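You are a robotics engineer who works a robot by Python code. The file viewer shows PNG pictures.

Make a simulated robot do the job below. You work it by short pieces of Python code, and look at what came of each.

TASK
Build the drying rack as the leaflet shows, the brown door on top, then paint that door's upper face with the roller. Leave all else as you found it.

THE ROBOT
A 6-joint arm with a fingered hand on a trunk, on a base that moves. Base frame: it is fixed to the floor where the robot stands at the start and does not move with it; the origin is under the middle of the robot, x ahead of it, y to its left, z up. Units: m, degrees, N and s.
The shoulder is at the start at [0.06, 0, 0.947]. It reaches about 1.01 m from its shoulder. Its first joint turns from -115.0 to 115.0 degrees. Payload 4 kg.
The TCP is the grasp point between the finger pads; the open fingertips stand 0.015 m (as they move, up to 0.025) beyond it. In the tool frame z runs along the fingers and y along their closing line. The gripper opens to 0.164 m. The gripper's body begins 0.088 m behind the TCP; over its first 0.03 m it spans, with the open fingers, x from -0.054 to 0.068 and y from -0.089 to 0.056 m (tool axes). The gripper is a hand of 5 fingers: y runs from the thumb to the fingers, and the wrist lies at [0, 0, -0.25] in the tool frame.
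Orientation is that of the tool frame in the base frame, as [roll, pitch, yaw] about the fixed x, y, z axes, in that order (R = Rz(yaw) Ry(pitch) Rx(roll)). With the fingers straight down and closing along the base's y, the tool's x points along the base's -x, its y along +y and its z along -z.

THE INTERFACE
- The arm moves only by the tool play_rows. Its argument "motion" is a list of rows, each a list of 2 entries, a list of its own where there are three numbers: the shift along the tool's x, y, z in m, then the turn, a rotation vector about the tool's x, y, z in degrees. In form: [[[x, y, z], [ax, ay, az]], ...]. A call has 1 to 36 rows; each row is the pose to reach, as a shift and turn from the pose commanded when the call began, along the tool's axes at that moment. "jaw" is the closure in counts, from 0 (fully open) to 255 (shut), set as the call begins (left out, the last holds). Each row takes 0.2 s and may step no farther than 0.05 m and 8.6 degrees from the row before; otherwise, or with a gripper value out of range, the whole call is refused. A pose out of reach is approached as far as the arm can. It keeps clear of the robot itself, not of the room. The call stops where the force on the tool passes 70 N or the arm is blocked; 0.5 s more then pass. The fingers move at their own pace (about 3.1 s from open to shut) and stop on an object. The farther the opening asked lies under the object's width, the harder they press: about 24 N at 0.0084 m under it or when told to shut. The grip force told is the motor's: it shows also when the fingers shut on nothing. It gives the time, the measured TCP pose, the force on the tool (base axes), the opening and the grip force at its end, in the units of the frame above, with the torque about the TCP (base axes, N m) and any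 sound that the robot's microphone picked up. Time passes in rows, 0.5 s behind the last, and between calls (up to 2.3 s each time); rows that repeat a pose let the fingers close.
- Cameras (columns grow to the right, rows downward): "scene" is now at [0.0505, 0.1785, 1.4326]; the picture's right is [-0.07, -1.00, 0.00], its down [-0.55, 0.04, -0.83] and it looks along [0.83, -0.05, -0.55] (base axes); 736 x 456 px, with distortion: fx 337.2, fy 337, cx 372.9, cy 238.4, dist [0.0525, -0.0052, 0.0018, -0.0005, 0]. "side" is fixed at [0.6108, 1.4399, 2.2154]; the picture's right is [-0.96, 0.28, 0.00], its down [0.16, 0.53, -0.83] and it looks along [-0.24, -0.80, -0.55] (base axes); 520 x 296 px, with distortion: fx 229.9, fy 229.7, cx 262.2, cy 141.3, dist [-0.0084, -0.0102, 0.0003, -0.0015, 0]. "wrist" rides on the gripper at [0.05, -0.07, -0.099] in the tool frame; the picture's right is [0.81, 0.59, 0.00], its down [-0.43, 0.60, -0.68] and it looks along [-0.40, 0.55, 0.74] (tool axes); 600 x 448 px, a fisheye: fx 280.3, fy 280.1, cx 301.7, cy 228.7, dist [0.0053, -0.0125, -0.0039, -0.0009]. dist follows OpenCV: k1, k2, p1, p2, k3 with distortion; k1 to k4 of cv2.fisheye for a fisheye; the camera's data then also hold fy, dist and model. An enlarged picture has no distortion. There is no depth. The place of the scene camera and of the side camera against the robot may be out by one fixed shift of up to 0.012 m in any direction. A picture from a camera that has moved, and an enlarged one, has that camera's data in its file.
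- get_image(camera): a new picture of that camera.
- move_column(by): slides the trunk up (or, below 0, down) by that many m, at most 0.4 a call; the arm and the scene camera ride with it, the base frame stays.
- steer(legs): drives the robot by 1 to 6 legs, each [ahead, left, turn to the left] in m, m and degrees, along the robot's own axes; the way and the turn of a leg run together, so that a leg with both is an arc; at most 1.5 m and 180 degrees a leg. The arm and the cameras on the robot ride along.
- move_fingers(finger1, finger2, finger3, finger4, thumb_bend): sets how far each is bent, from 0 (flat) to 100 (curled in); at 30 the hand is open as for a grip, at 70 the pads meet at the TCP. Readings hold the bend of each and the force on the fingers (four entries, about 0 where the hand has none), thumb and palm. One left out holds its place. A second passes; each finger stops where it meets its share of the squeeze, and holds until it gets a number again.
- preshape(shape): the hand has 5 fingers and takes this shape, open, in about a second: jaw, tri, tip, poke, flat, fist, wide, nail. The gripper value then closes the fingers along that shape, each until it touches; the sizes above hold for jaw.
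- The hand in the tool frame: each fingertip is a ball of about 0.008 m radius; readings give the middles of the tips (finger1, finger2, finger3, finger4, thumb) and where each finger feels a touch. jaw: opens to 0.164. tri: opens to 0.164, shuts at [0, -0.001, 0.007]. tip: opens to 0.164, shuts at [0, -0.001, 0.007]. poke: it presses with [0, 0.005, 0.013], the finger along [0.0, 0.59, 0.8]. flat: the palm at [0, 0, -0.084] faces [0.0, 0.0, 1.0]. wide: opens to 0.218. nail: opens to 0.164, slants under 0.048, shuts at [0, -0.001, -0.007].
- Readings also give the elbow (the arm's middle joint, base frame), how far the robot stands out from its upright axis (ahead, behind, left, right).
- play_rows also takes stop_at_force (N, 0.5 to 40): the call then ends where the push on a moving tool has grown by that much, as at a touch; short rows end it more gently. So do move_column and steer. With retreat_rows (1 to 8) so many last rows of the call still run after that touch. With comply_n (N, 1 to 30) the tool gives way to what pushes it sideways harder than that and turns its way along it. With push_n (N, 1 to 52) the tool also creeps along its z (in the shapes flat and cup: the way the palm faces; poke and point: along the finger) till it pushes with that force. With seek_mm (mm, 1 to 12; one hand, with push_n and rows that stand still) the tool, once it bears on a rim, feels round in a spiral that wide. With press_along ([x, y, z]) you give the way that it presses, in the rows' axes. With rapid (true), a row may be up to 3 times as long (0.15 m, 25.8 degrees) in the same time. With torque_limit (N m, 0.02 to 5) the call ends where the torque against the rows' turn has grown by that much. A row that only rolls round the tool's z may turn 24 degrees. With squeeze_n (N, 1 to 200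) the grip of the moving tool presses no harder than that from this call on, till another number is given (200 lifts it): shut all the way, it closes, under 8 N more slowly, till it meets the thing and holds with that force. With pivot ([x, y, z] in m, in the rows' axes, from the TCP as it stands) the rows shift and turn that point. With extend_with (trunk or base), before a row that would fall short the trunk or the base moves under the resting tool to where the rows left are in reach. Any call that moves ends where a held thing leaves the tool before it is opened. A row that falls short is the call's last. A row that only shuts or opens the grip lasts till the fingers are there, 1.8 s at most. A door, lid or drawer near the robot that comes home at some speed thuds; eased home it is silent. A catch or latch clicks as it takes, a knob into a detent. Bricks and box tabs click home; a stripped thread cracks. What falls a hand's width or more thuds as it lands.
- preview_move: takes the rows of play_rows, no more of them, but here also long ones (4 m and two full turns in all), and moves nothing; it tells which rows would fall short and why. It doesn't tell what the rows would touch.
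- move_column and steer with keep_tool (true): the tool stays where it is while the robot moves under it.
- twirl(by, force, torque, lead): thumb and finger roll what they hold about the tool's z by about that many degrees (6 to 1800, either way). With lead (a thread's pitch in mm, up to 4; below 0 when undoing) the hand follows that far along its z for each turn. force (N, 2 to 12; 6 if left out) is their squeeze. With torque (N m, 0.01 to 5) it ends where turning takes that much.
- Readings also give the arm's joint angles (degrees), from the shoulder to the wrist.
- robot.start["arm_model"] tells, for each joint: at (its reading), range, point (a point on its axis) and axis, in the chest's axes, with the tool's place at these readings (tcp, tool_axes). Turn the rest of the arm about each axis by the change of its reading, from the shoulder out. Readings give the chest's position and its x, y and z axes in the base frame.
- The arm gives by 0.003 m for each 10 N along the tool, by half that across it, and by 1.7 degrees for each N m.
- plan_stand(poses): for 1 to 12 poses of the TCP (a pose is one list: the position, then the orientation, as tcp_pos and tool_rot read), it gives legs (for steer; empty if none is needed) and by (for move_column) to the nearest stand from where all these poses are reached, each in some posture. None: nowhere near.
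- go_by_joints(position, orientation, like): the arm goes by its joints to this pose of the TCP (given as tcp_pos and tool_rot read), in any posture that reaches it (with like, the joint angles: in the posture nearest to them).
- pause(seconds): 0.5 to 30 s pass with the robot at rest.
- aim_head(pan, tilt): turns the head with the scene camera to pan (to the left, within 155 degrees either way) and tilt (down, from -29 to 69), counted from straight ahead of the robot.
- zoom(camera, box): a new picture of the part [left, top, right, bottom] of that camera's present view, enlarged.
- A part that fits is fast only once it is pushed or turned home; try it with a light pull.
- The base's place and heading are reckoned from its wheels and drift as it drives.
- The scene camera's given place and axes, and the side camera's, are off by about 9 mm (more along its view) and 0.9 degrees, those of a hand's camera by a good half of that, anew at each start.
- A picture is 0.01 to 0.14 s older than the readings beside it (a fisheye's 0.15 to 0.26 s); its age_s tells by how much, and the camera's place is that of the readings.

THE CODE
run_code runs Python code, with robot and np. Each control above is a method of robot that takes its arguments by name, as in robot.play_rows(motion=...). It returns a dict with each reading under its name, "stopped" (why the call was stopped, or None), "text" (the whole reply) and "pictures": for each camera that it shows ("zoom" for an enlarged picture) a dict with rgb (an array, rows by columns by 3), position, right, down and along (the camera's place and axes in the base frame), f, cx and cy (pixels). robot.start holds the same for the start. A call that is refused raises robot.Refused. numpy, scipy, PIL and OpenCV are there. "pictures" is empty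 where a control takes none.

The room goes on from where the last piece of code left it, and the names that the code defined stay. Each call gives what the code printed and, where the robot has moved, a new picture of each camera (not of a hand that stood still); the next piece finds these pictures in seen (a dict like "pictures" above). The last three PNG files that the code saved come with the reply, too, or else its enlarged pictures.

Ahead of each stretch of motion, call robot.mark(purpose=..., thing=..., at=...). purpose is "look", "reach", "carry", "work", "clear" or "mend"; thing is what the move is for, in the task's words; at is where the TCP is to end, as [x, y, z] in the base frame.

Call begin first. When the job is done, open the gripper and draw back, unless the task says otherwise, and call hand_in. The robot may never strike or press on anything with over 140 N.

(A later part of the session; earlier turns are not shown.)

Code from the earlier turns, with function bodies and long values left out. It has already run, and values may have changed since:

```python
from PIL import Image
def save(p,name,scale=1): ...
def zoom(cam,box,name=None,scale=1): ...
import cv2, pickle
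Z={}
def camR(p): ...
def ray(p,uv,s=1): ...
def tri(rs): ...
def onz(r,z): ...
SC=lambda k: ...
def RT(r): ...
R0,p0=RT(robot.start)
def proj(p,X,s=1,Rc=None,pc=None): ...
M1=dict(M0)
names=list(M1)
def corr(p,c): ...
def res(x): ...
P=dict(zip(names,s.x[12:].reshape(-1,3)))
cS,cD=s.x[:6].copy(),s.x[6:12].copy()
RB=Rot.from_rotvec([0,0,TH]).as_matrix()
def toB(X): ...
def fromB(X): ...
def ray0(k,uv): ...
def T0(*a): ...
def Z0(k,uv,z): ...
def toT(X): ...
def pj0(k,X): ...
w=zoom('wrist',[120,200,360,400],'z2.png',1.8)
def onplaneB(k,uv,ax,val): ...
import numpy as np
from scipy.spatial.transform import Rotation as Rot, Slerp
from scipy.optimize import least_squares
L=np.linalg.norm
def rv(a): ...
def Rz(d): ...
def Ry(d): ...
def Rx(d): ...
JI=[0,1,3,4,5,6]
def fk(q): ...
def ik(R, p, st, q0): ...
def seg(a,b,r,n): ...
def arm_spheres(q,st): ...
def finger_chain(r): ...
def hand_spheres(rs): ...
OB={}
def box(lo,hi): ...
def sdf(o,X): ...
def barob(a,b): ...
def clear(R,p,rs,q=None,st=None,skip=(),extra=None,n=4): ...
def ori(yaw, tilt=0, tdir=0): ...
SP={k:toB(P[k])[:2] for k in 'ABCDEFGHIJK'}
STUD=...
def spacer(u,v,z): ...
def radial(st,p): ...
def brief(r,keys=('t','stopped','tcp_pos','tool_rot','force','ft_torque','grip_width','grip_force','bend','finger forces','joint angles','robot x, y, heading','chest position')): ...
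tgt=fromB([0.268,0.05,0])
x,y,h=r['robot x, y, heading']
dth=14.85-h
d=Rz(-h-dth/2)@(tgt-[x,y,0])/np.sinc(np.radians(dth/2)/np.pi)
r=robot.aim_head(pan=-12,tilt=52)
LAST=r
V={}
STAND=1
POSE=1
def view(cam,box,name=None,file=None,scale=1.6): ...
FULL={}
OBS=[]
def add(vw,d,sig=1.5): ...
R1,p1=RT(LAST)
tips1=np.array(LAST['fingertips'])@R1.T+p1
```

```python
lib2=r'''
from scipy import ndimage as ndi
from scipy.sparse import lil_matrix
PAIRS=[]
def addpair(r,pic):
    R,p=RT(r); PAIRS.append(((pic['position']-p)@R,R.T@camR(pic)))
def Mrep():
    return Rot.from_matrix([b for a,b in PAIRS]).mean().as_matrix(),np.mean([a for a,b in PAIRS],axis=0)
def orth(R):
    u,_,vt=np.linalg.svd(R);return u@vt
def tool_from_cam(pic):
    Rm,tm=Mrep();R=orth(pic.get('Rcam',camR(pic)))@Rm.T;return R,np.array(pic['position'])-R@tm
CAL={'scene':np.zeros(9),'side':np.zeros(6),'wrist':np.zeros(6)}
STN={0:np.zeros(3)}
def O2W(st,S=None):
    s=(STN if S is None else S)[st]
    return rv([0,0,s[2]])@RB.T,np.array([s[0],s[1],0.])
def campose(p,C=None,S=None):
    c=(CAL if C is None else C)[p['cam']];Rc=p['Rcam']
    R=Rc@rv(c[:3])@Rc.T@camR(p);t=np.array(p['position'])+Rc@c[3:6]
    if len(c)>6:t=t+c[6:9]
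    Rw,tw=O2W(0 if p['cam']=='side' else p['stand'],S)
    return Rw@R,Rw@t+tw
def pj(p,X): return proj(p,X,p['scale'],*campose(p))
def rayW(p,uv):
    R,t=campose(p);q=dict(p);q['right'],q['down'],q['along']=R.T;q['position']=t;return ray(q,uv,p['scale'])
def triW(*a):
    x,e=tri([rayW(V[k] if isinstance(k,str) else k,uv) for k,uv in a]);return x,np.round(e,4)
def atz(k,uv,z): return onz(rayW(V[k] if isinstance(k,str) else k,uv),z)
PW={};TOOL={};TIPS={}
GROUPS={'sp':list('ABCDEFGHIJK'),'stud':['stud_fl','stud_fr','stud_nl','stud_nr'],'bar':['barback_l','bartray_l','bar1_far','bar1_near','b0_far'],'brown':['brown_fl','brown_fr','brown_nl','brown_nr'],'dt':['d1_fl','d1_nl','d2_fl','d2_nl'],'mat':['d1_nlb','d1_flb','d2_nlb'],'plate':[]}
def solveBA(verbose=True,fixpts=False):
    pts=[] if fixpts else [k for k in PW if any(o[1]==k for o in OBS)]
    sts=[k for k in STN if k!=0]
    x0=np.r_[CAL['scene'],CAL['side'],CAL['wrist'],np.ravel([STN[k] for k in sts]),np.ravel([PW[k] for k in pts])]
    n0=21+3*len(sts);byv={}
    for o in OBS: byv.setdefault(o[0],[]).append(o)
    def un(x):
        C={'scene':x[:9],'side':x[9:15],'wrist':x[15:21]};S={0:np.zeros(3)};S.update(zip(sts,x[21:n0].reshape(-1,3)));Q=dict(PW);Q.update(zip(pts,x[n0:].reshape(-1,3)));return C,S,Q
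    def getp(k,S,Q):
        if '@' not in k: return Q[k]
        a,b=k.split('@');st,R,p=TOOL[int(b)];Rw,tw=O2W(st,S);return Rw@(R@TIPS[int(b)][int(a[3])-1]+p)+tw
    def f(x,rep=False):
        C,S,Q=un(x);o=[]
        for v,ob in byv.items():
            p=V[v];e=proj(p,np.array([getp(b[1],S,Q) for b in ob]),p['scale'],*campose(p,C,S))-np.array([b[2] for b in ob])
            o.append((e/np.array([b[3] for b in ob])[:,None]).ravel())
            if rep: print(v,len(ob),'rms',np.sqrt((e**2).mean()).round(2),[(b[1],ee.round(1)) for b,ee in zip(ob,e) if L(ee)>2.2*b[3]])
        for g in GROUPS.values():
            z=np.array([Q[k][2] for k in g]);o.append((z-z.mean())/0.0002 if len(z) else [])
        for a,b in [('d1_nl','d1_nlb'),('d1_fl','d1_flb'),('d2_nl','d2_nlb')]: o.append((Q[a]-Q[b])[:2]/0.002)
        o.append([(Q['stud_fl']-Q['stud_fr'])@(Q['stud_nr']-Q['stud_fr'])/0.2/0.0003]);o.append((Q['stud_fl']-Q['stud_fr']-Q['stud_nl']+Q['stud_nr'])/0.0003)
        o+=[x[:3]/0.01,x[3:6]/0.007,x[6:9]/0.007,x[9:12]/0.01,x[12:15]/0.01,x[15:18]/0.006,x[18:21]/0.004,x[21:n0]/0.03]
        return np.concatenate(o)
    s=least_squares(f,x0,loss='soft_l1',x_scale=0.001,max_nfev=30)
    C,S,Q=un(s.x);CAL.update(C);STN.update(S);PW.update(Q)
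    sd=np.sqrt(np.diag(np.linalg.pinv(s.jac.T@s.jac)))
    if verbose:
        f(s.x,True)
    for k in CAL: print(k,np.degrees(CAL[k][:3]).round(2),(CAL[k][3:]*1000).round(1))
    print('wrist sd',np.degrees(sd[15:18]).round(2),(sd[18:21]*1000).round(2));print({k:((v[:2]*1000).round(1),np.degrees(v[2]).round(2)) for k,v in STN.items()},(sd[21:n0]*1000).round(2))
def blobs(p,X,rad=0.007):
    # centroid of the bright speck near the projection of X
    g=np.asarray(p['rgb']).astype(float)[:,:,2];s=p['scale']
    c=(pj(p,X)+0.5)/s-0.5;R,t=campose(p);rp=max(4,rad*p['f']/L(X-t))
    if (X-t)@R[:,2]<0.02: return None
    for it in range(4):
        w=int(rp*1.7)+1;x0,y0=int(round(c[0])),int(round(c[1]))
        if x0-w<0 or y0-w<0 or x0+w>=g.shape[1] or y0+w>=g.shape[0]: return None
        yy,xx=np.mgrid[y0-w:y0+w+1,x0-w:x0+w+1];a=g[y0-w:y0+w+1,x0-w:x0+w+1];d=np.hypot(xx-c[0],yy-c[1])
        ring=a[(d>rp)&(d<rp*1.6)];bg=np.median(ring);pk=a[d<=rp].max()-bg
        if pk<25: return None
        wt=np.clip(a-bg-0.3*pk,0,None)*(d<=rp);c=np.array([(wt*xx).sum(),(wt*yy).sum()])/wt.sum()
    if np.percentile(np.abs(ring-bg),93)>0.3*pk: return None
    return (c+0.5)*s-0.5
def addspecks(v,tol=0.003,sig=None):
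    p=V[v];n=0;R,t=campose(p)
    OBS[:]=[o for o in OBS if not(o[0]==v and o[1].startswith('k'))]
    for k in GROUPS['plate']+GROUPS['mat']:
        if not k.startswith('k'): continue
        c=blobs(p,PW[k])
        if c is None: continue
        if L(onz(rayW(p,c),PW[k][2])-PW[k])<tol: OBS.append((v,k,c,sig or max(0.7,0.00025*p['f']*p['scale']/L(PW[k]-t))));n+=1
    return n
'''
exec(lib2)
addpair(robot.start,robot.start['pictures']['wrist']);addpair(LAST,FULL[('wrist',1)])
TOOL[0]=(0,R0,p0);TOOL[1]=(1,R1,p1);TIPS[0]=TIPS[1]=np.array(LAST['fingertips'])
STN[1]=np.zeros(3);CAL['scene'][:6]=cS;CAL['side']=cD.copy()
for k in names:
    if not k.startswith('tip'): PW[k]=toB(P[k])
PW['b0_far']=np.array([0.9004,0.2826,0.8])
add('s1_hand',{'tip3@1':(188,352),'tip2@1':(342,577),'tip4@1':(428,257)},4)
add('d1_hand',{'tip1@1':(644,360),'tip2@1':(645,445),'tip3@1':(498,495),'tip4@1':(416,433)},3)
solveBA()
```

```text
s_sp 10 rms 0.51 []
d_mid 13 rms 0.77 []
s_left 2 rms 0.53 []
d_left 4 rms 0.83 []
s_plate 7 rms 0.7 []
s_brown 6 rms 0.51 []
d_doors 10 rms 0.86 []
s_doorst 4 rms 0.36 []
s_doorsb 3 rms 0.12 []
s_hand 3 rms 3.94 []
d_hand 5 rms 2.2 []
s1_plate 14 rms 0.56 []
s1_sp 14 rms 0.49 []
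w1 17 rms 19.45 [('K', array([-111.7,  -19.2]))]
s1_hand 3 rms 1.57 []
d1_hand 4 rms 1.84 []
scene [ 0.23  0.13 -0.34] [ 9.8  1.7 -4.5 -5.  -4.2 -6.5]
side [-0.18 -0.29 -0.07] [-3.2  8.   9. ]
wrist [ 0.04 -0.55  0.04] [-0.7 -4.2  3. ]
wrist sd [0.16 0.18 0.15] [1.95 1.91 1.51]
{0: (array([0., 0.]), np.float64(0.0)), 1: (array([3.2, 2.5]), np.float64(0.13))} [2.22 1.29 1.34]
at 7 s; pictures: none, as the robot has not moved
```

```python
OBS[:]=[o for o in OBS if not(o[0]=='w1' and o[1]=='K')]
PW['L']=np.array([1.0824,0.4833,0.859]);GROUPS['sp'].append('L');add('w1',{'L':(800,1019)});add('d_left',{'L':(619,550)})
PW['b0_near']=np.array([0.6418,0.2778,0.8]);GROUPS['bar'].append('b0_near');add('s1_front',{'b0_near':(142,558),'b0_far':(76,37),'stud_nl':(220,134),'stud_nr':(554,78),'brown_nl':(1131,421)});add('s_leaf',{'b0_near':(616,473)})
zp=PW['stud_fl'][2]-0.014;zm=PW['d1_nlb'][2];print(zp,zm)
i=0
def newspecks(v,qs,g,z):
    global i
    for q in qs:
        X=atz(v,q,z);c=blobs(V[v],X)
        if c is None: print('no',v,q);continue
        k='k%d'%len(PW);PW[k]=atz(v,c,z);GROUPS[g].append(k)
newspecks('s1_plate',[(469,183),(452,244),(426,358),(557,368),(361,423),(545,481),(348,543),(443,591),(535,292),(391,419)],'plate',zp)
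newspecks('s1_plate',[(75,318),(234,430),(755,164),(767,210),(803,398),(922,452),(980,456),(1004,627),(1063,647),(971,685),(1091,141),(1114,234)],'mat',zm)
newspecks('s1_front',[(422,233),(649,280),(389,407),(420,556),(810,200),(855,316),(81,514),(339,611)],'mat',zm)
newspecks('s1_sp',[(1117,418),(1121,484)],'mat',zm)
for v in V: print(v,addspecks(v),end='; ')
solveBA()
for k,v in PW.items():
    if not k.startswith('k'): print(k,v)
print(PW[GROUPS['plate'][0]],PW[GROUPS['mat'][-1]])
```

```text
0.8032485194868193 0.78671849551698
no s1_plate (980, 456)
no s1_front (81, 514)
no s1_sp (1121, 484)
s_plate 15; s_sp 4; s_left 4; s_brown 1; s_doorsb 0; s_doorst 0; d_doors 0; d_mid 14; d_left 1; s_hand 0; d_hand 0; d_robot 3; s_tray 0; s_sill 16; s_front 9; d_tray 2; d_all 10; s_leaf 21; d_wr 0; w0 0; s1_plate 22; s1_sp 7; w1 24; s1_hand 1; d1_hand 0; s1_front 12; s_sp 14 rms 0.42 []
d_mid 27 rms 0.76 []
s_left 6 rms 0.31 []
d_left 6 rms 0.58 []
s_plate 22 rms 0.46 []
s_brown 7 rms 0.56 []
d_doors 10 rms 0.96 []
s_doorst 4 rms 0.41 []
s_doorsb 3 rms 0.14 []
s_hand 3 rms 3.91 []
d_hand 5 rms 2.29 []
s1_plate 36 rms 0.36 []
s1_sp 21 rms 0.41 []
w1 41 rms 0.41 []
s1_hand 4 rms 1.47 []
d1_hand 4 rms 2.09 []
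s1_front 17 rms 0.5 []
s_leaf 22 rms 0.37 []
d_robot 3 rms 0.62 []
s_sill 16 rms 0.52 []
s_front 9 rms 0.15 []
d_tray 2 rms 0.19 []
d_all 10 rms 0.49 []
scene [ 0.31 -0.01 -0.35] [12.   1.4 -5.4 -4.8 -4.1 -8.5]
side [-0.28 -0.36 -0.16] [-0.6  3.2  6.5]
wrist [-0.16 -0.5  -0.08] [-1.7 -6.1  3.2]
wrist sd [0.08 0.1  0.09] [1.56 1.3  1.12]
{0: (array([0., 0.]), np.float64(0.0)), 1: (array([2.9, 1.4]), np.float64(0.21))} [2.04 0.64 0.58]
A [ 1.1222 -0.1248  0.8595]
B [ 1.0981 -0.2122  0.8595]
C [ 1.0565 -0.0604  0.8595]
D [ 1.0286 -0.1153  0.8595]
E [ 0.9793 -0.0967  0.8595]
F [ 0.9819 -0.0102  0.8595]
G [ 0.9031 -0.0756  0.8595]
H [0.8724 0.0026 0.8595]
I [ 0.9073 -0.2617  0.8595]
J [1.094  0.2845 0.8595]
K [1.1287 0.4075 0.8595]
stud_fl [1.0785 0.2242 0.8172]
stud_nr [0.8199 0.0742 0.8173]
barback_l [1.146  0.2098 0.8007]
barback_r [ 1.1419 -0.0495  0.8115]
bartray_l [ 1.1376 -0.2758  0.8006]
bar1_far [ 0.8911 -0.3626  0.8006]
bar1_near [ 0.6315 -0.3665  0.8006]
brown_fl [ 0.846  -0.112   0.8215]
brown_fr [ 0.8468 -0.3107  0.8215]
brown_nr [ 0.6086 -0.3116  0.8215]
brown_nl [ 0.608  -0.1127  0.8215]
d1_fl [ 0.8479 -0.3943  0.9854]
d1_nl [ 0.6093 -0.3952  0.9854]
d2_fl [ 0.8478 -0.4845  0.9854]
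d2_nl [ 0.6098 -0.4853  0.9854]
d1_nlb [ 0.6091 -0.3957  0.7868]
d1_flb [ 0.8477 -0.3946  0.7868]
d2_nlb [ 0.6089 -0.4858  0.7868]
stud_fr [1.0787 0.0746 0.8173]
stud_nl [0.8197 0.2238 0.8173]
b0_far [0.899  0.2828 0.8006]
L [1.0796 0.4844 0.8595]
b0_near [0.6404 0.2775 0.8006]
[1.0871 0.1417 0.8048] [ 0.9288 -0.4101  0.7868]
at 7 s; pictures: none, as the robot has not moved
```

```python
lib3=r'''
def cur():
    pic=robot.get_image(camera='wrist')['pictures']['wrist'];R,p=tool_from_cam(pic);Rw,tw=O2W(STAND);return Rw@R,Rw@p+tw
def W2O(p): Rw,tw=O2W(STAND);return [round(float(a),4) for a in Rw.T@(np.asarray(p)-tw)]
def stand():
    Rw,tw=O2W(STAND);c=Rw@np.array(LAST['chest position'])+tw;a=Rw@np.array(LAST['chest axes'][0]);return (c[0],c[1],np.degrees(np.arctan2(a[1],a[0])),c[2])
def qnow(): return np.array(LAST['joint angles'])[JI]
def prof(n,ramp):
    # progress over time (rows) for a stretch that takes n rows at full speed
    ramp=min(ramp,max(np.sqrt(n*ramp),1.0));T=max(n,ramp)+ramp
    t=np.linspace(0,T,400);v=np.minimum(1,np.minimum(t,T-t)/ramp);s=np.cumsum(v);return t,(s-s[0])/(s[-1]-s[0])
def traj(start,wps,v=0.044,w=7.6,ramp=2.5):
    # wps: (R,p,blend[,v]); the next stretch starts when less than blend (m) is left of this one
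    R,p=start;segs=[];t0=0
    for wp in wps:
        R2=R if wp[0] is None else wp[0];p2=np.array(wp[1],float);b=wp[2] if len(wp)>2 else 0;vv=wp[3] if len(wp)>3 else v
        dp=p2-p;dr=Rot.from_matrix(R2@R.T).as_rotvec();n=max(L(dp)/vv,np.degrees(L(dr))/w,0.3)
        t,s=prof(n,ramp);segs.append((t0+t,s,dp,dr))
        d=max(L(dp),np.degrees(L(dr))/w*vv,1e-6);t0+=np.interp(max(0.5,1-b/d),s,t);R,p=R2,p2
    T=max(s[0][-1] for s in segs)
    for k in np.arange(1,2,0.04):
        N=int(np.ceil(T*k));out=[]
        for tt in np.linspace(0,T,N+1):
            R,p=start
            for t,s,dp,dr in segs: a=np.interp(tt,t,s);R=rv(dr*a)@R;p=p+dp*a
            out.append((R,p))
        if all(L(b[1]-a[1])<0.049 and np.degrees(Rot.from_matrix(b[0]@a[0].T).magnitude())<8.45 for a,b in zip(out,out[1:])): return out[1:]
def check(tr,rs,skip=(),extra=None,st=None,q=None,n=5,quiet=False):
    st=st or stand();q=qnow() if q is None else q;best={};emax=0;qs=[]
    for j,(R,p) in enumerate(tr):
        q,e=ik(R,p,st,q);emax=max(emax,e);qs.append(q)
        for d,k,t in clear(R,p,rs(j) if callable(rs) else rs,q,st,skip,extra,n=8):
            if k not in best or d<best[k][0]: best[k]=(d,k,t,j)
    qs=np.array(qs);b=sorted(best.values())[:n]
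    if not quiet: print(len(tr),'rows; ik err',round(emax,1),'qmin',qs.min(0).round(0),'qmax',qs.max(0).round(0),'dq',np.abs(np.diff(qs,axis=0)).max().round(0) if len(qs)>1 else 0,'\n  ',b)
    return emax,b,q
def rows(start,tr):
    R0,p0=start;return [[[round(float(a),5) for a in R0.T@(p-p0)],[round(float(a),3) for a in np.degrees(Rot.from_matrix(R0.T@R).as_rotvec())]] for R,p in tr]
def upd(r,show=True):
    global LAST,POSE
    LAST=r;POSE+=1
    pic=robot.get_image(camera='wrist')['pictures']['wrist'];FULL[('wrist',POSE)]=pic
    if len(PAIRS)<400 and not r['stopped']: addpair(r,pic)
    R,p=tool_from_cam(pic);TOOL[POSE]=(STAND,R,p);TIPS[POSE]=np.array(r['fingertips']);Rw,tw=O2W(STAND)
    if show: print('t',r['t'],'stop',r['stopped'],'p',Rw@p+tw,'F',(Rw@r['force']).round(1),'M',(Rw@r['ft_torque']).round(2),'w',r['grip_width'],'gf',r['grip_force'],'bend',r['bend'],'ff',r['finger forces'],'q',qnow(),'chest z',r['chest position'][2])
    ex=[l for l in r['text'].split('\n') if l.split(':')[0] not in KEYS0]
    if ex: print('   >>',ex)
    return r
KEYS0=set(l.split(':')[0] for l in robot.start['text'].split('\n'))
def play(start,tr,**kw):
    k=int(np.ceil(len(tr)/36));n=int(np.ceil(len(tr)/k))
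    for a in range(0,len(tr),n):
        r=robot.play_rows(motion=rows(start,tr[a:a+n]),**kw);start=tr[min(a+n,len(tr))-1]
        if r['stopped']: break
    upd(r);R,p=cur();print('   off target',((p-tr[-1][1])*1000).round(1),np.degrees(Rot.from_matrix(R@tr[-1][0].T).as_rotvec()).round(2))
    return r
def mark(purpose,thing,p): robot.mark(purpose=purpose,thing=thing,at=W2O(p))
def jawc(w): return int(round(255*(1-w/0.164)))
def aim(cam,X,half,name=None,file=None,scale=None):
    # enlarged picture about the point X, half = half-width in m
    full=view(cam,None,scale=1);c=pj(full,np.array(X,float));R,t=campose(full);H,W=full['rgb'].shape[:2]
    h=half*full['f']/L(np.array(X)-t);asp=1 if cam=='wrist' else H/W
    b=[max(0,c[0]-h),max(0,c[1]-h*asp),min(W,c[0]+h),min(H,c[1]+h*asp)]
    return view(cam,b,name,file,scale or {'scene':1.6,'side':2.2,'wrist':1.6}[cam])
def circ(c,r,R=np.eye(3),n=48):
    a=np.linspace(0,2*np.pi,n+1);return np.array(c)+np.c_[r*np.cos(a),r*np.sin(a),0*a]@R.T
def overlay(p,curves,file,col=(0,255,0)):
    s=p['scale'];im=np.array(Image.fromarray(np.asarray(p['rgb']).astype('uint8')).resize((int(p['rgb'].shape[1]*s),int(p['rgb'].shape[0]*s)),Image.LANCZOS))
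    Rc,t=campose(p)
    for c in curves:
        c=np.atleast_2d(c)
        if ((c-t)@Rc[:,2]).min()<0.01: continue
        uv=np.clip(pj(p,c),-1e4,1e4)
        if len(uv)==1: cv2.circle(im,tuple(np.round(uv[0]*16).astype(int)),40,col,1,cv2.LINE_AA,4)
        else: cv2.polylines(im,[np.round(uv*16).astype(np.int32)],False,col,1,cv2.LINE_AA,4)
    Image.fromarray(im).save(file)
def spcurves(b,R=np.eye(3)):
    b=np.array(b);z=R[:,2];return [circ(b,0.0165,R),circ(b+z*0.045,0.0165,R),circ(b+z*0.045,0.007,R),circ(b+z*0.0727,0.0055,R)]
'''
exec(lib3)
zb=0.7868;zp=0.8048
for k in SP: SP[k]=PW[k][:2].copy();OB[k]=spacer(*SP[k],zb)
for k in STUD: STUD[k]=PW['stud_'+k][:2].copy()
print(stand());S=cur();print(S)
tgt=np.r_[SP['H'],0.905]
tr=traj(S,[(ori(-90),tgt)])
check(tr,lambda j:max(0.035,0.09-j*0.0055))
print(robot.preview_move(motion=rows(S,tr))['text'])
```

```text
(np.float64(0.2736917288345867), np.float64(0.0544849698266535), np.float64(-0.10806054614242992), np.float64(1.1302))
(array([[-1.    ,  0.0035, -0.001 ],
       [ 0.0035,  1.    , -0.0004],
       [ 0.001 , -0.0004, -1.    ]]), array([ 0.7199, -0.2084,  1.1662]))
15 rows; ik err 0.0 qmin [   5.    5.  100.   -0.   46. -122.] qmax [ 34.  33. 107.  -0.  75.  -5.] dq 10.0 
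   [(0.033, 'H', 't1', 14), (0.0507, 'G', 't3', 14), (0.072, 'F', 't3', 14), (0.0799, 'plate', 't1', 14), (0.09, 'stick1', 't2', 14)]
every row is in reach
fingertips at the last pose, as now bent (base frame): [[0.791, 0.296, 0.898], [0.897, 0.291, 0.898], [0.924, 0.188, 0.898], [0.835, 0.132, 0.898], [0.753, 0.198, 0.898]]
at 7 s; pictures: scene, wrist, side
```

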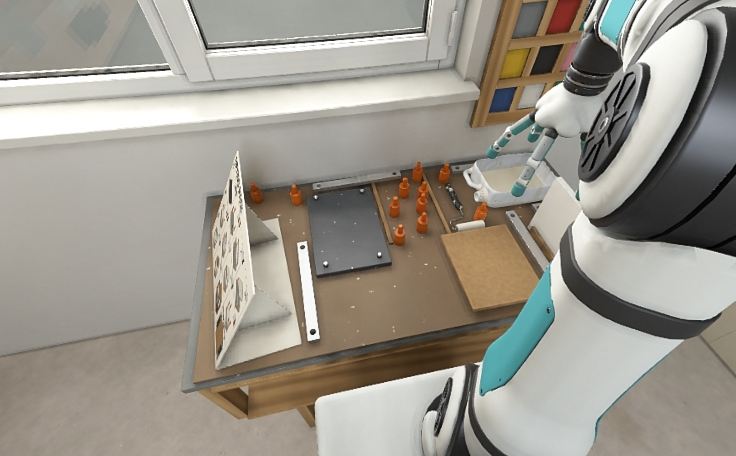

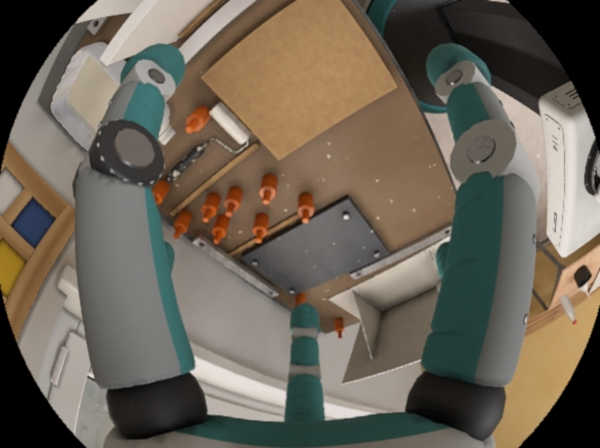

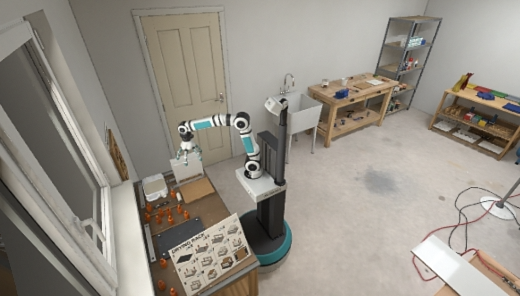

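```python
mark('reach','spacer',np.r_[SP['H'],0.835])
r=play(S,tr,jaw=jawc(0.056));print(r['fingertips'],r['pictures'].keys())
p=view('wrist',[150,40,450,340],'w2',None,1.8)
print(addspecks('w2',0.005))
overlay(p,sum([spcurves(np.r_[SP[k],zb]) for k in 'HGFECD'],[])+[PW[k] for k in PW if k[0]=='k'],'z1.png')
p=aim('scene',[0.87,0,0.86],0.2,'s2','z2.png')
p=aim('side',[0.87,0,0.9],0.25,'d2','z3.png')
```

```text
t 10.8 stop None p [0.8707 0.0013 0.9056] F [-0.5  0.5  0.6] M [ 0.03  0.01 -0.01] w 0.0554 gf 0.1 bend [56.0, 56.0, 56.0, 56.0, 57.0] ff [0.1, 0.0, 0.1, 0.0, 0.0, 0.1] q [  5.5  32.2 101.5  -0.1  46.3  -5.9] chest z 1.1311
   >> ["joints allow a turn about the tool's z of: [170.0, -160.0]"]
   off target [-1.7 -1.3  0.6] [-0.04  0.16  0.31]
[[0.0345, -0.0111, 0.0059], [0.0204, 0.0286, 0.0068], [-0.021, 0.0291, 0.007], [-0.0341, -0.0113, 0.0061], [0.0003, -0.0357, 0.0073]] dict_keys([])
6
at 11 s; pictures: scene, wrist, side, z1.png, z2.png, z3.png
```

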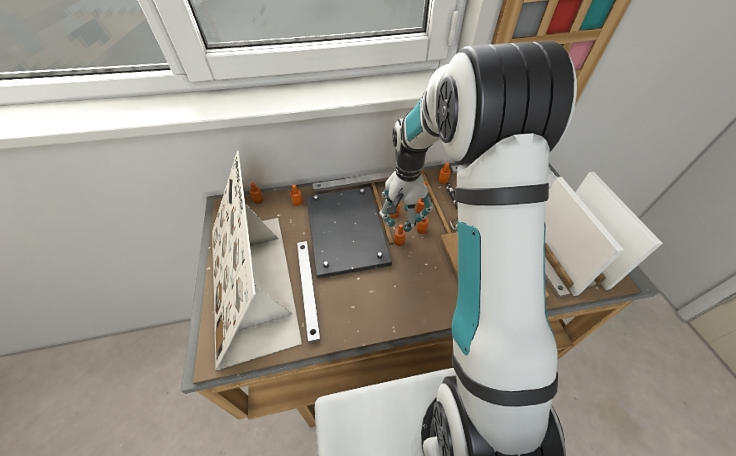

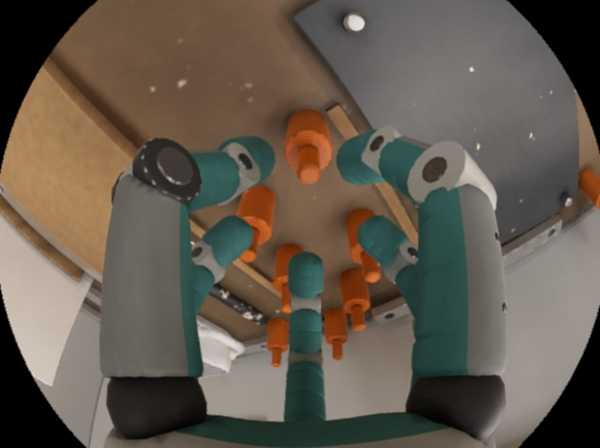

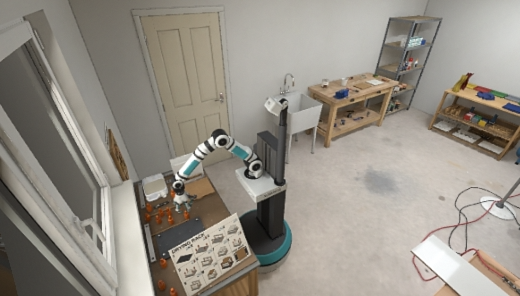

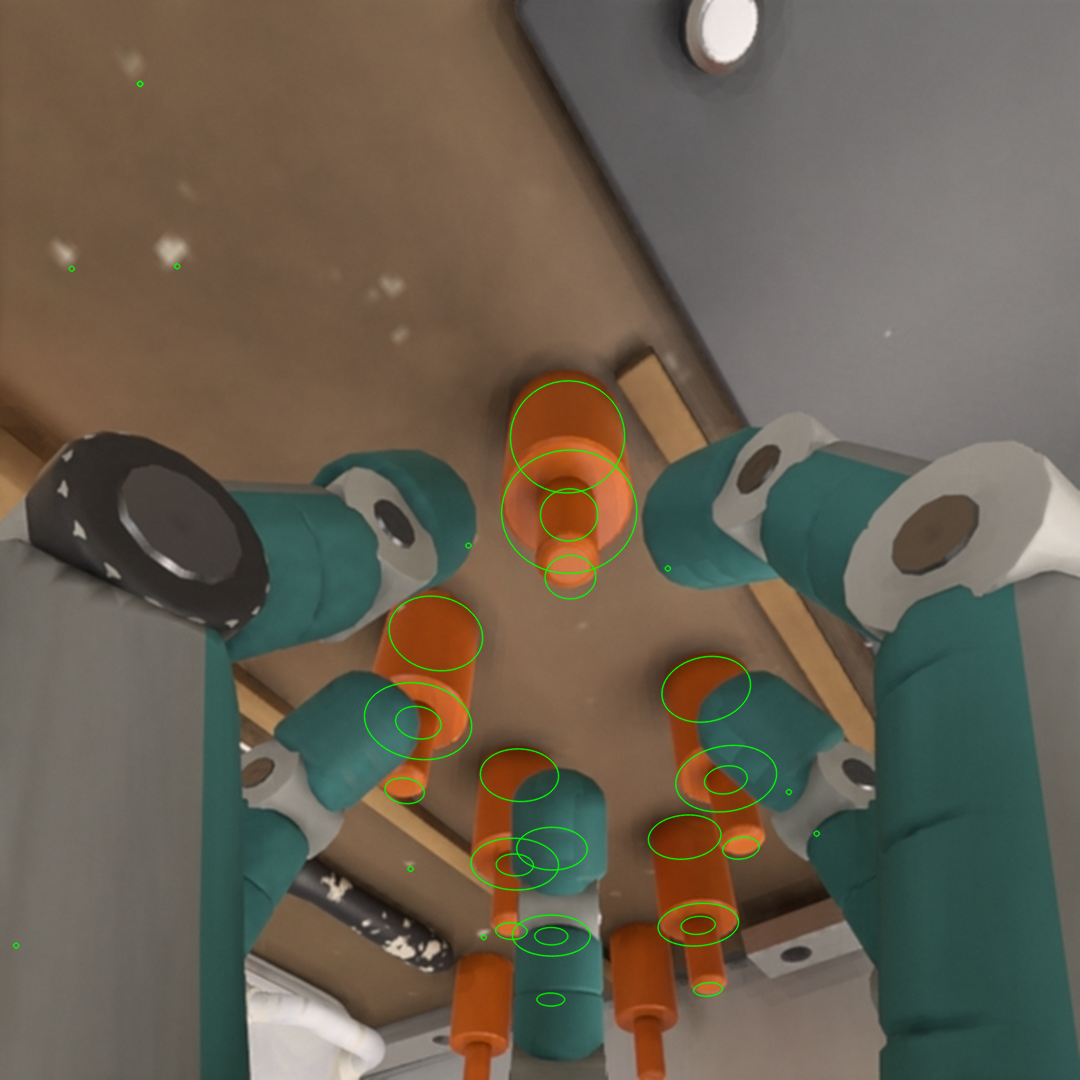

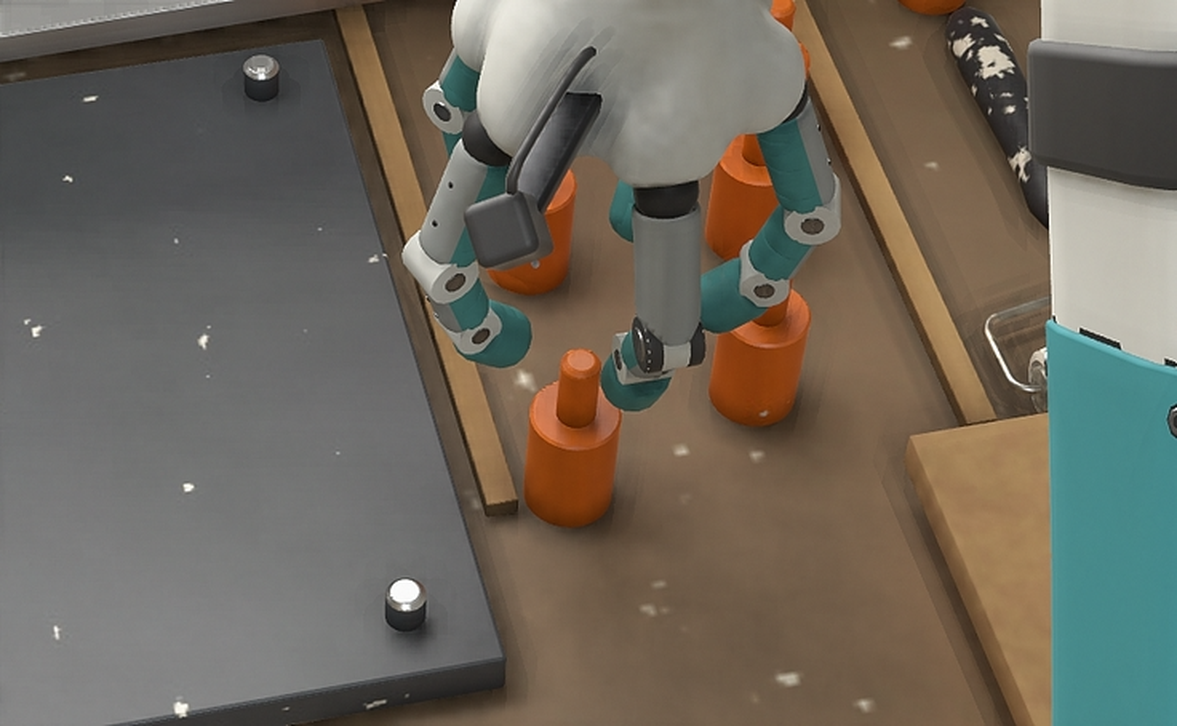

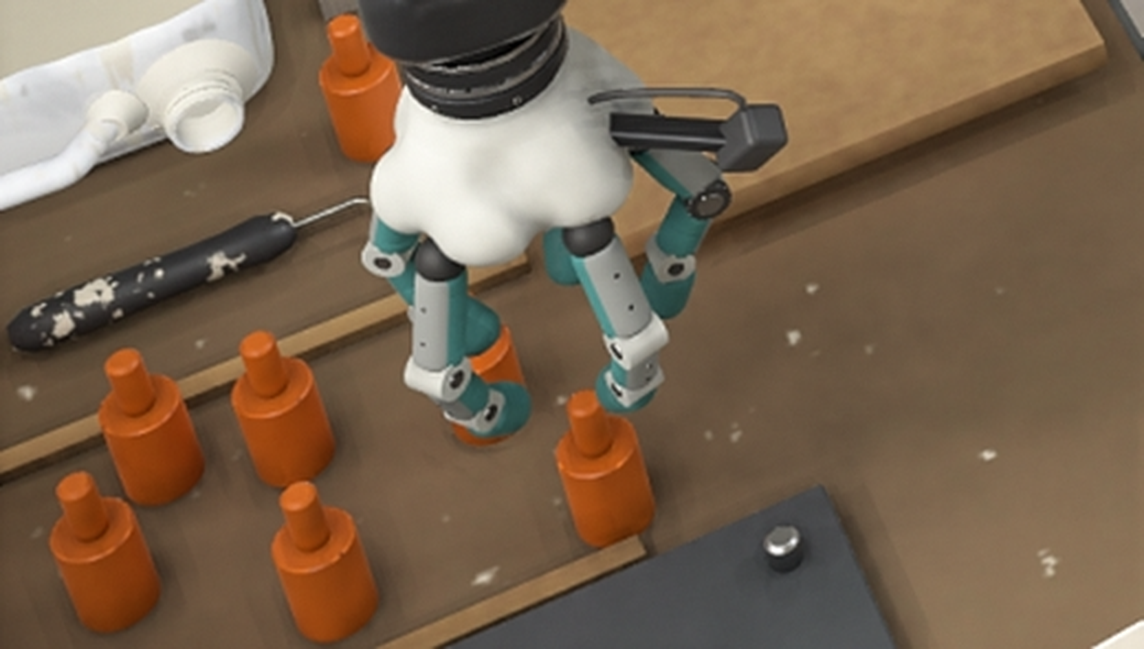

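```python
add('w2',{'H':(567,571),'stud_nr':(729,25),'F':(741,845),'C':(708,988),'E':(506,929),'G':(404,789),'barback_r':(795,954)},1.5)
print(addspecks('w2',0.008),addspecks('s2'),addspecks('d2'))
p=view('wrist',[330,0,590,260],'w2b',None,1.8);print(addspecks('w2b',0.008))
p=view('wrist',[90,0,290,200],'w2c',None,1.8);print(addspecks('w2c',0.008))
add('s2',{'H':(580,359),'stud_nr':(405,590),'stud_fr':(260,65)})
add('d2',{'H':(584,400),'G':(258,342),'stud_nr':(782,540)}) if False else None
solveBA(False)
for v in ['w2','w2b','w2c']: print(addspecks(v,0.003))
solveBA()
R,p=cur();print(p)
for n,a,b in [('f1 base',(488,138),(590,238)),('f1 pip',(440,265),(638,345)),('f1 dip',(462,322),(632,385)),('f1 tip',(499,337),(624,388)),('th pip',(670,346),(703,193)),('cam',(503,228),(755,137))]:
    x,e=triW(('s2',a),('d2',b));t=(x-p)@R;print(n,t,np.hypot(*t[:2]).round(4),e)
overlay(V['w2'],sum([spcurves(np.r_[PW[k][:2],PW[k][2]-0.0727]) for k in 'HGFECD'],[])+[PW[k] for k in PW if k[0]=='k']+[p+R@t for t in TIPS[POSE]],'z1.png')
overlay(V['w2b'],[PW[k] for k in PW if k[0]=='k' or 'stud' in k],'z2.png')
overlay(V['s2'],[p+R@t for t in TIPS[POSE]]+spcurves(PW['H']-[0,0,0.0727]),'z3.png')
```

```text
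6 12 8
6
4
scene [ 0.28 -0.12 -0.41] [11.   2.  -5.6 -6.2 -4.6 -6.3]
side [-0.25 -0.43 -0.25] [3.2 3.1 2.8]
wrist [-0.19 -0.45 -0.14] [ 0.1 -4.9  3.3]
wrist sd [0.04 0.07 0.07] [0.58 0.76 0.6 ]
{0: (array([0., 0.]), np.float64(0.0)), 1: (array([3.3, 1.3]), np.float64(0.22))} [1.24 0.51 0.49]
6
7
4
s_sp 14 rms 0.45 []
d_mid 27 rms 0.78 []
s_left 6 rms 0.33 []
d_left 6 rms 0.64 []
s_plate 22 rms 0.44 []
s_brown 7 rms 0.6 []
d_doors 10 rms 0.95 []
s_doorst 4 rms 0.39 []
s_doorsb 3 rms 0.14 []
s_hand 3 rms 4.61 []
d_hand 5 rms 2.46 []
s1_plate 36 rms 0.38 []
s1_sp 21 rms 0.46 []
w1 41 rms 0.49 []
s1_hand 4 rms 2.94 []
d1_hand 4 rms 2.42 []
s1_front 17 rms 0.49 []
s_leaf 22 rms 0.37 []
d_robot 3 rms 0.67 []
s_sill 16 rms 0.54 []
s_front 9 rms 0.16 []
d_tray 2 rms 0.28 []
d_all 10 rms 0.52 []
w2 13 rms 2.02 [('H', array([ 1.3, -5.4])), ('E', array([ 3.1, -3.3])), ('G', array([-1.6, -5.5]))]
s2 15 rms 0.47 []
d2 8 rms 0.21 []
w2b 7 rms 0.26 []
w2c 4 rms 0.08 []
scene [ 0.28 -0.12 -0.41] [11.1  2.  -5.6 -6.3 -4.6 -6.3]
side [-0.25 -0.44 -0.25] [3.2 3.2 2.9]
wrist [-0.19 -0.45 -0.14] [ 0.1 -4.9  3.3]
wrist sd [0.04 0.07 0.07] [0.58 0.76 0.6 ]
{0: (array([0., 0.]), np.float64(0.0)), 1: (array([3.3, 1.3]), np.float64(0.22))} [1.24 0.51 0.49]
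[0.8712 0.0014 0.9056]
f1 base [ 0.0457 -0.0147 -0.084 ] 0.048 [0.0004 0.0004]
f1 pip [ 0.0606 -0.0193 -0.0356] 0.0636 [0.0013 0.0013]
f1 dip [ 0.0507 -0.0149 -0.0033] 0.0528 [0. 0.]
f1 tip [ 0.0376 -0.0127  0.0103] 0.0397 [0.0005 0.0005]
th pip [-0.0009 -0.0645 -0.0353] 0.0645 [0.0002 0.0002]
cam [ 0.0591 -0.08   -0.1157] 0.0995 [0.0008 0.0008]
at 11 s; pictures: z1.png, z2.png, z3.png
```

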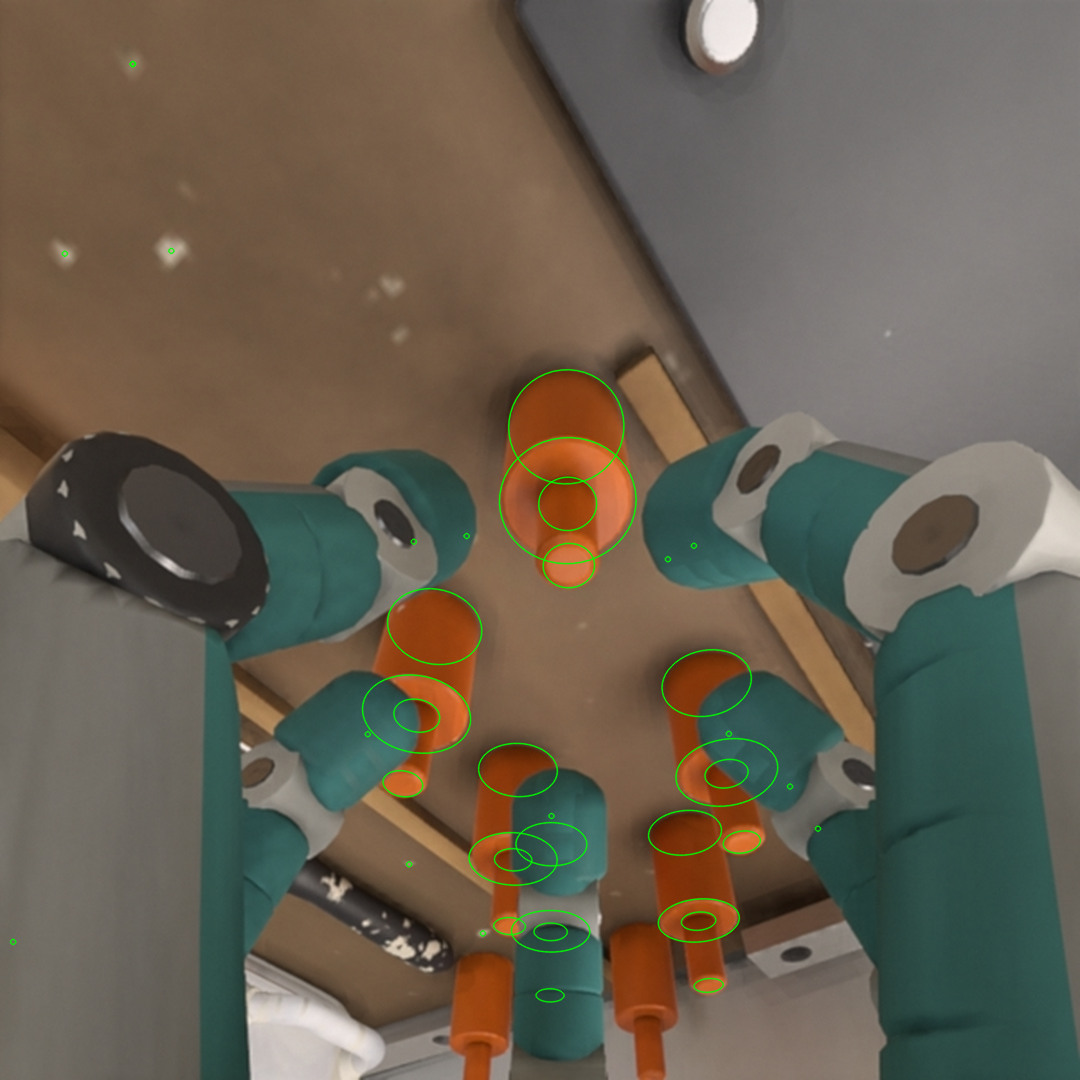

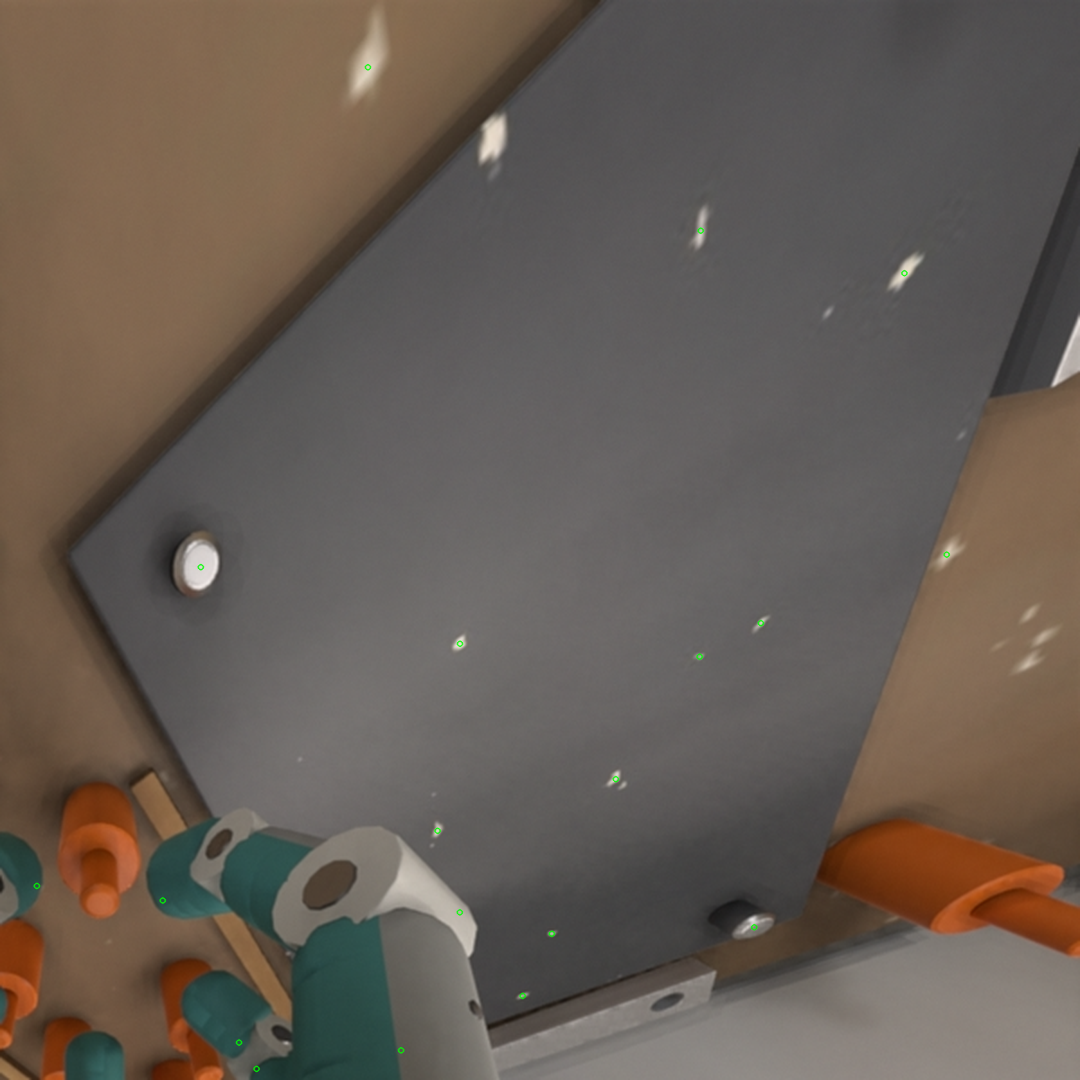

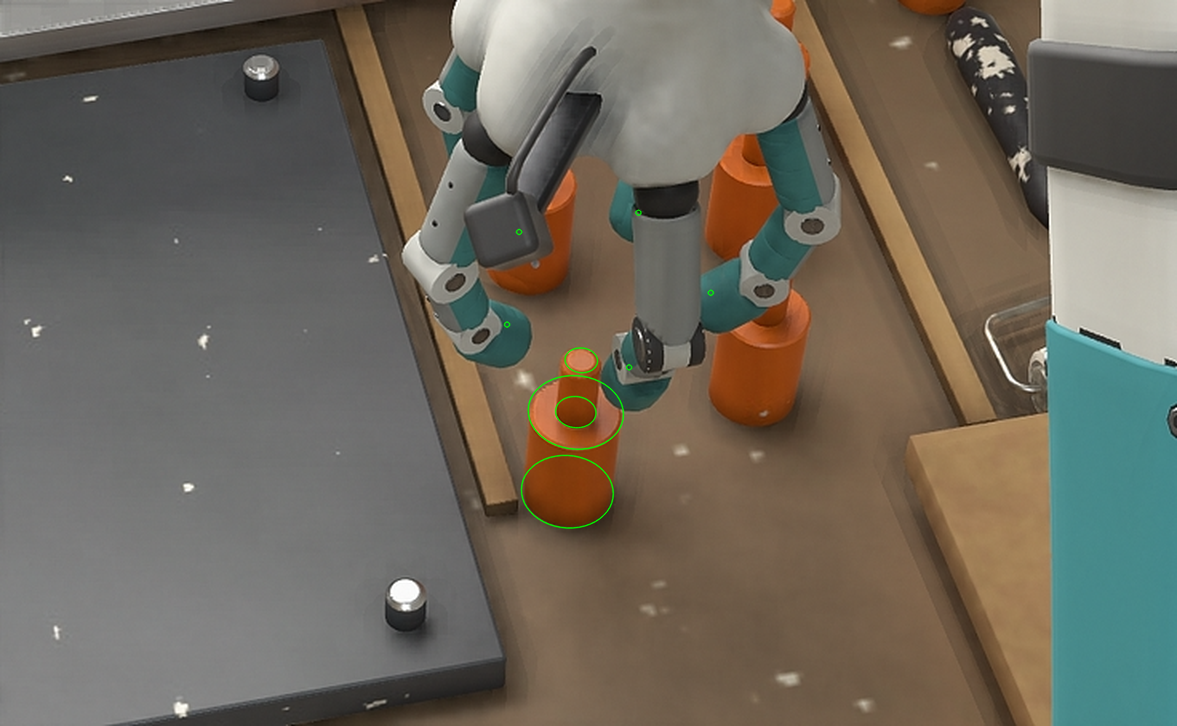

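```python
from functools import lru_cache
@lru_cache(None)
def _fc(r,z=0.007):
    b=np.array([0.045,-0.0865]);Ls=[0.0535,0.034,0.0175]
    def ch(x):
        a=[x[0],x[0]-x[1],x[0]-1.7*x[1]];o=[b]
        for l,t in zip(Ls,a): o.append(o[-1]+l*np.array([np.sin(t),np.cos(t)]))
        return o
    s=least_squares(lambda x:(ch(x)[-1]-[r,z])*1000,[0.4,0.6],bounds=([-2,0],[2,2]));return ch(s.x)
def finger_chain(r):
    r=round(float(r),3);return _fc(r,0.007 if r<=0.09 else round(0.007-(r-0.09)*0.68,4))
for r_ in [0.09,0.036,0.025,0.008,0.118]: print(np.array(finger_chain(r_)).round(4).tolist())
def sync():
    global zb,zp
    zb=PW['d1_nlb'][2];zp=PW[GROUPS['plate'][0]][2]
    for k in list(SP): SP[k]=PW[k][:2].copy();OB[k]=spacer(*SP[k],zb)
    for k in STUD: STUD[k]=PW['stud_'+k][:2].copy()
sync();print(zb,zp,SP['H'],STUD)
S=cur();g=np.r_[SP['H'],zb+0.041]
tr=traj(S,[(ori(-90),g,0,0.025)]);check(tr,0.036)
r=play(S,tr)
r=upd(robot.play_rows(motion=[[[0,0,0],[0,0,0]]],jaw=255,squeeze_n=20));print(r['text'])
p=view('wrist',[190,110,420,340],'w3',None,1.8)
overlay(p,spcurves(np.r_[SP['H'],zb]),'z1.png')
```

```text
[[0.045, -0.0865], [0.0747, -0.042], [0.0866, -0.0102], [0.09, 0.007]]
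[[0.045, -0.0865], [0.0621, -0.0358], [0.0494, -0.0042], [0.036, 0.007]]
[[0.045, -0.0865], [0.0544, -0.0338], [0.039, -0.0035], [0.025, 0.007]]
[[0.045, -0.0865], [0.0391, -0.0333], [0.0213, -0.0044], [0.008, 0.007]]
[[0.045, -0.0865], [0.0863, -0.0525], [0.1083, -0.0266], [0.118, -0.012]]
0.7872984160542178 0.8053183475766709 [0.8723 0.005 ] {'nr': array([0.8192, 0.077 ]), 'nl': array([0.8187, 0.2267]), 'fr': array([1.0784, 0.078 ]), 'fl': array([1.0779, 0.2277])}
6 rows; ik err 0.0 qmin [  5.  33. 101.  -0.  38.  -6.] qmax [  5.  41. 102.  -0.  46.  -5.] dq 2.0 
   [(0.0105, 'H', 't1', 4), (0.0106, 'plate', 't1', 5), (0.0205, 'stick1', 't2', 5), (0.023, 'G', 'f3', 5), (0.0272, 'bench', 't3', 5)]
t 12.3 stop None p [0.8738 0.0077 0.8284] F [ 0.2  0.  -1.1] M [-0.01 -0.01 -0.02] w 0.0554 gf 0.0 bend [56.0, 56.0, 56.0, 56.0, 57.0] ff [0.0, 0.1, 0.0, 0.0, 0.0, 0.0] q [  4.8  41.  100.6  -0.2  38.6  -4.7] chest z 1.1311
   >> ["joints allow a turn about the tool's z of: [170.0, -160.0]"]
   off target [1.5 2.7 0.1] [-0.09  0.16 -0.21]
t 13.8 stop None p [0.8737 0.0075 0.8284] F [0.3 0.1 0. ] M [ 0.01 -0.    0.01] w 0.0294 gf 13.8 bend [64.0, 65.0, 64.0, 63.0, 63.0] ff [10.2, 10.4, 11.5, 11.0, 11.2, 0.0] q [  4.8  40.9 100.6  -0.1  38.6  -4.7] chest z 1.1311
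   >> ['mean force: [0.06, 0.13, 0.23]', 'touch: [[0.0154, -0.0045, 0.006], [0.0078, 0.0115, 0.0061], [-0.0098, 0.0129, 0.0059], [-0.0161, -0.005, 0.0059], [-0.0002, -0.0164, 0.0063]]', "joints allow a turn about the tool's z of: [170.0, -160.0]"]
t: 13.8
tcp_pos: [0.8407, 0.2246, 0.8277]
tool_rot: [-179.8, 0.1, 104.5]
force: [0.3, 0.2, 0.0]
mean force: [0.06, 0.13, 0.23]
ft_torque: [0.01, 0.0, 0.01]
grip_width: 0.0294
grip_force: 13.8
shape: jaw
bend: [64.0, 65.0, 64.0, 63.0, 63.0]
finger forces: [10.2, 10.4, 11.5, 11.0, 11.2, 0.0]
fingertips: [[0.0191, -0.0064, 0.0061], [0.0122, 0.0158, 0.0045], [-0.0125, 0.017, 0.0058], [-0.0207, -0.0078, 0.0059], [0.0002, -0.0225, 0.0061]]
touch: [[0.0154, -0.0045, 0.006], [0.0078, 0.0115, 0.0061], [-0.0098, 0.0129, 0.0059], [-0.0161, -0.005, 0.0059], [-0.0002, -0.0164, 0.0063]]
joint angles: [4.8, 40.9, 0.0, 100.6, -0.1, 38.6, -4.7]
elbow: [0.5653, 0.1809, 1.3696]
joints allow a turn about the tool's z of: [170.0, -160.0]
trunk travel left (down, up): [-0.658, 0.332]
robot x, y, heading: [0.2495, 0.1172, 14.4]
stands out: [0.659, 0.344, 0.315, 0.308]
chest position: [0.2507, 0.12, 1.1311]
chest axes: [[0.968, 0.251, -0.0019], [-0.251, 0.968, -0.0007], [0.0017, 0.0011, 1.0]]
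head pan, tilt: [-12.0, 52.0]
at 14 s; pictures: scene, wrist, side, z1.png
```

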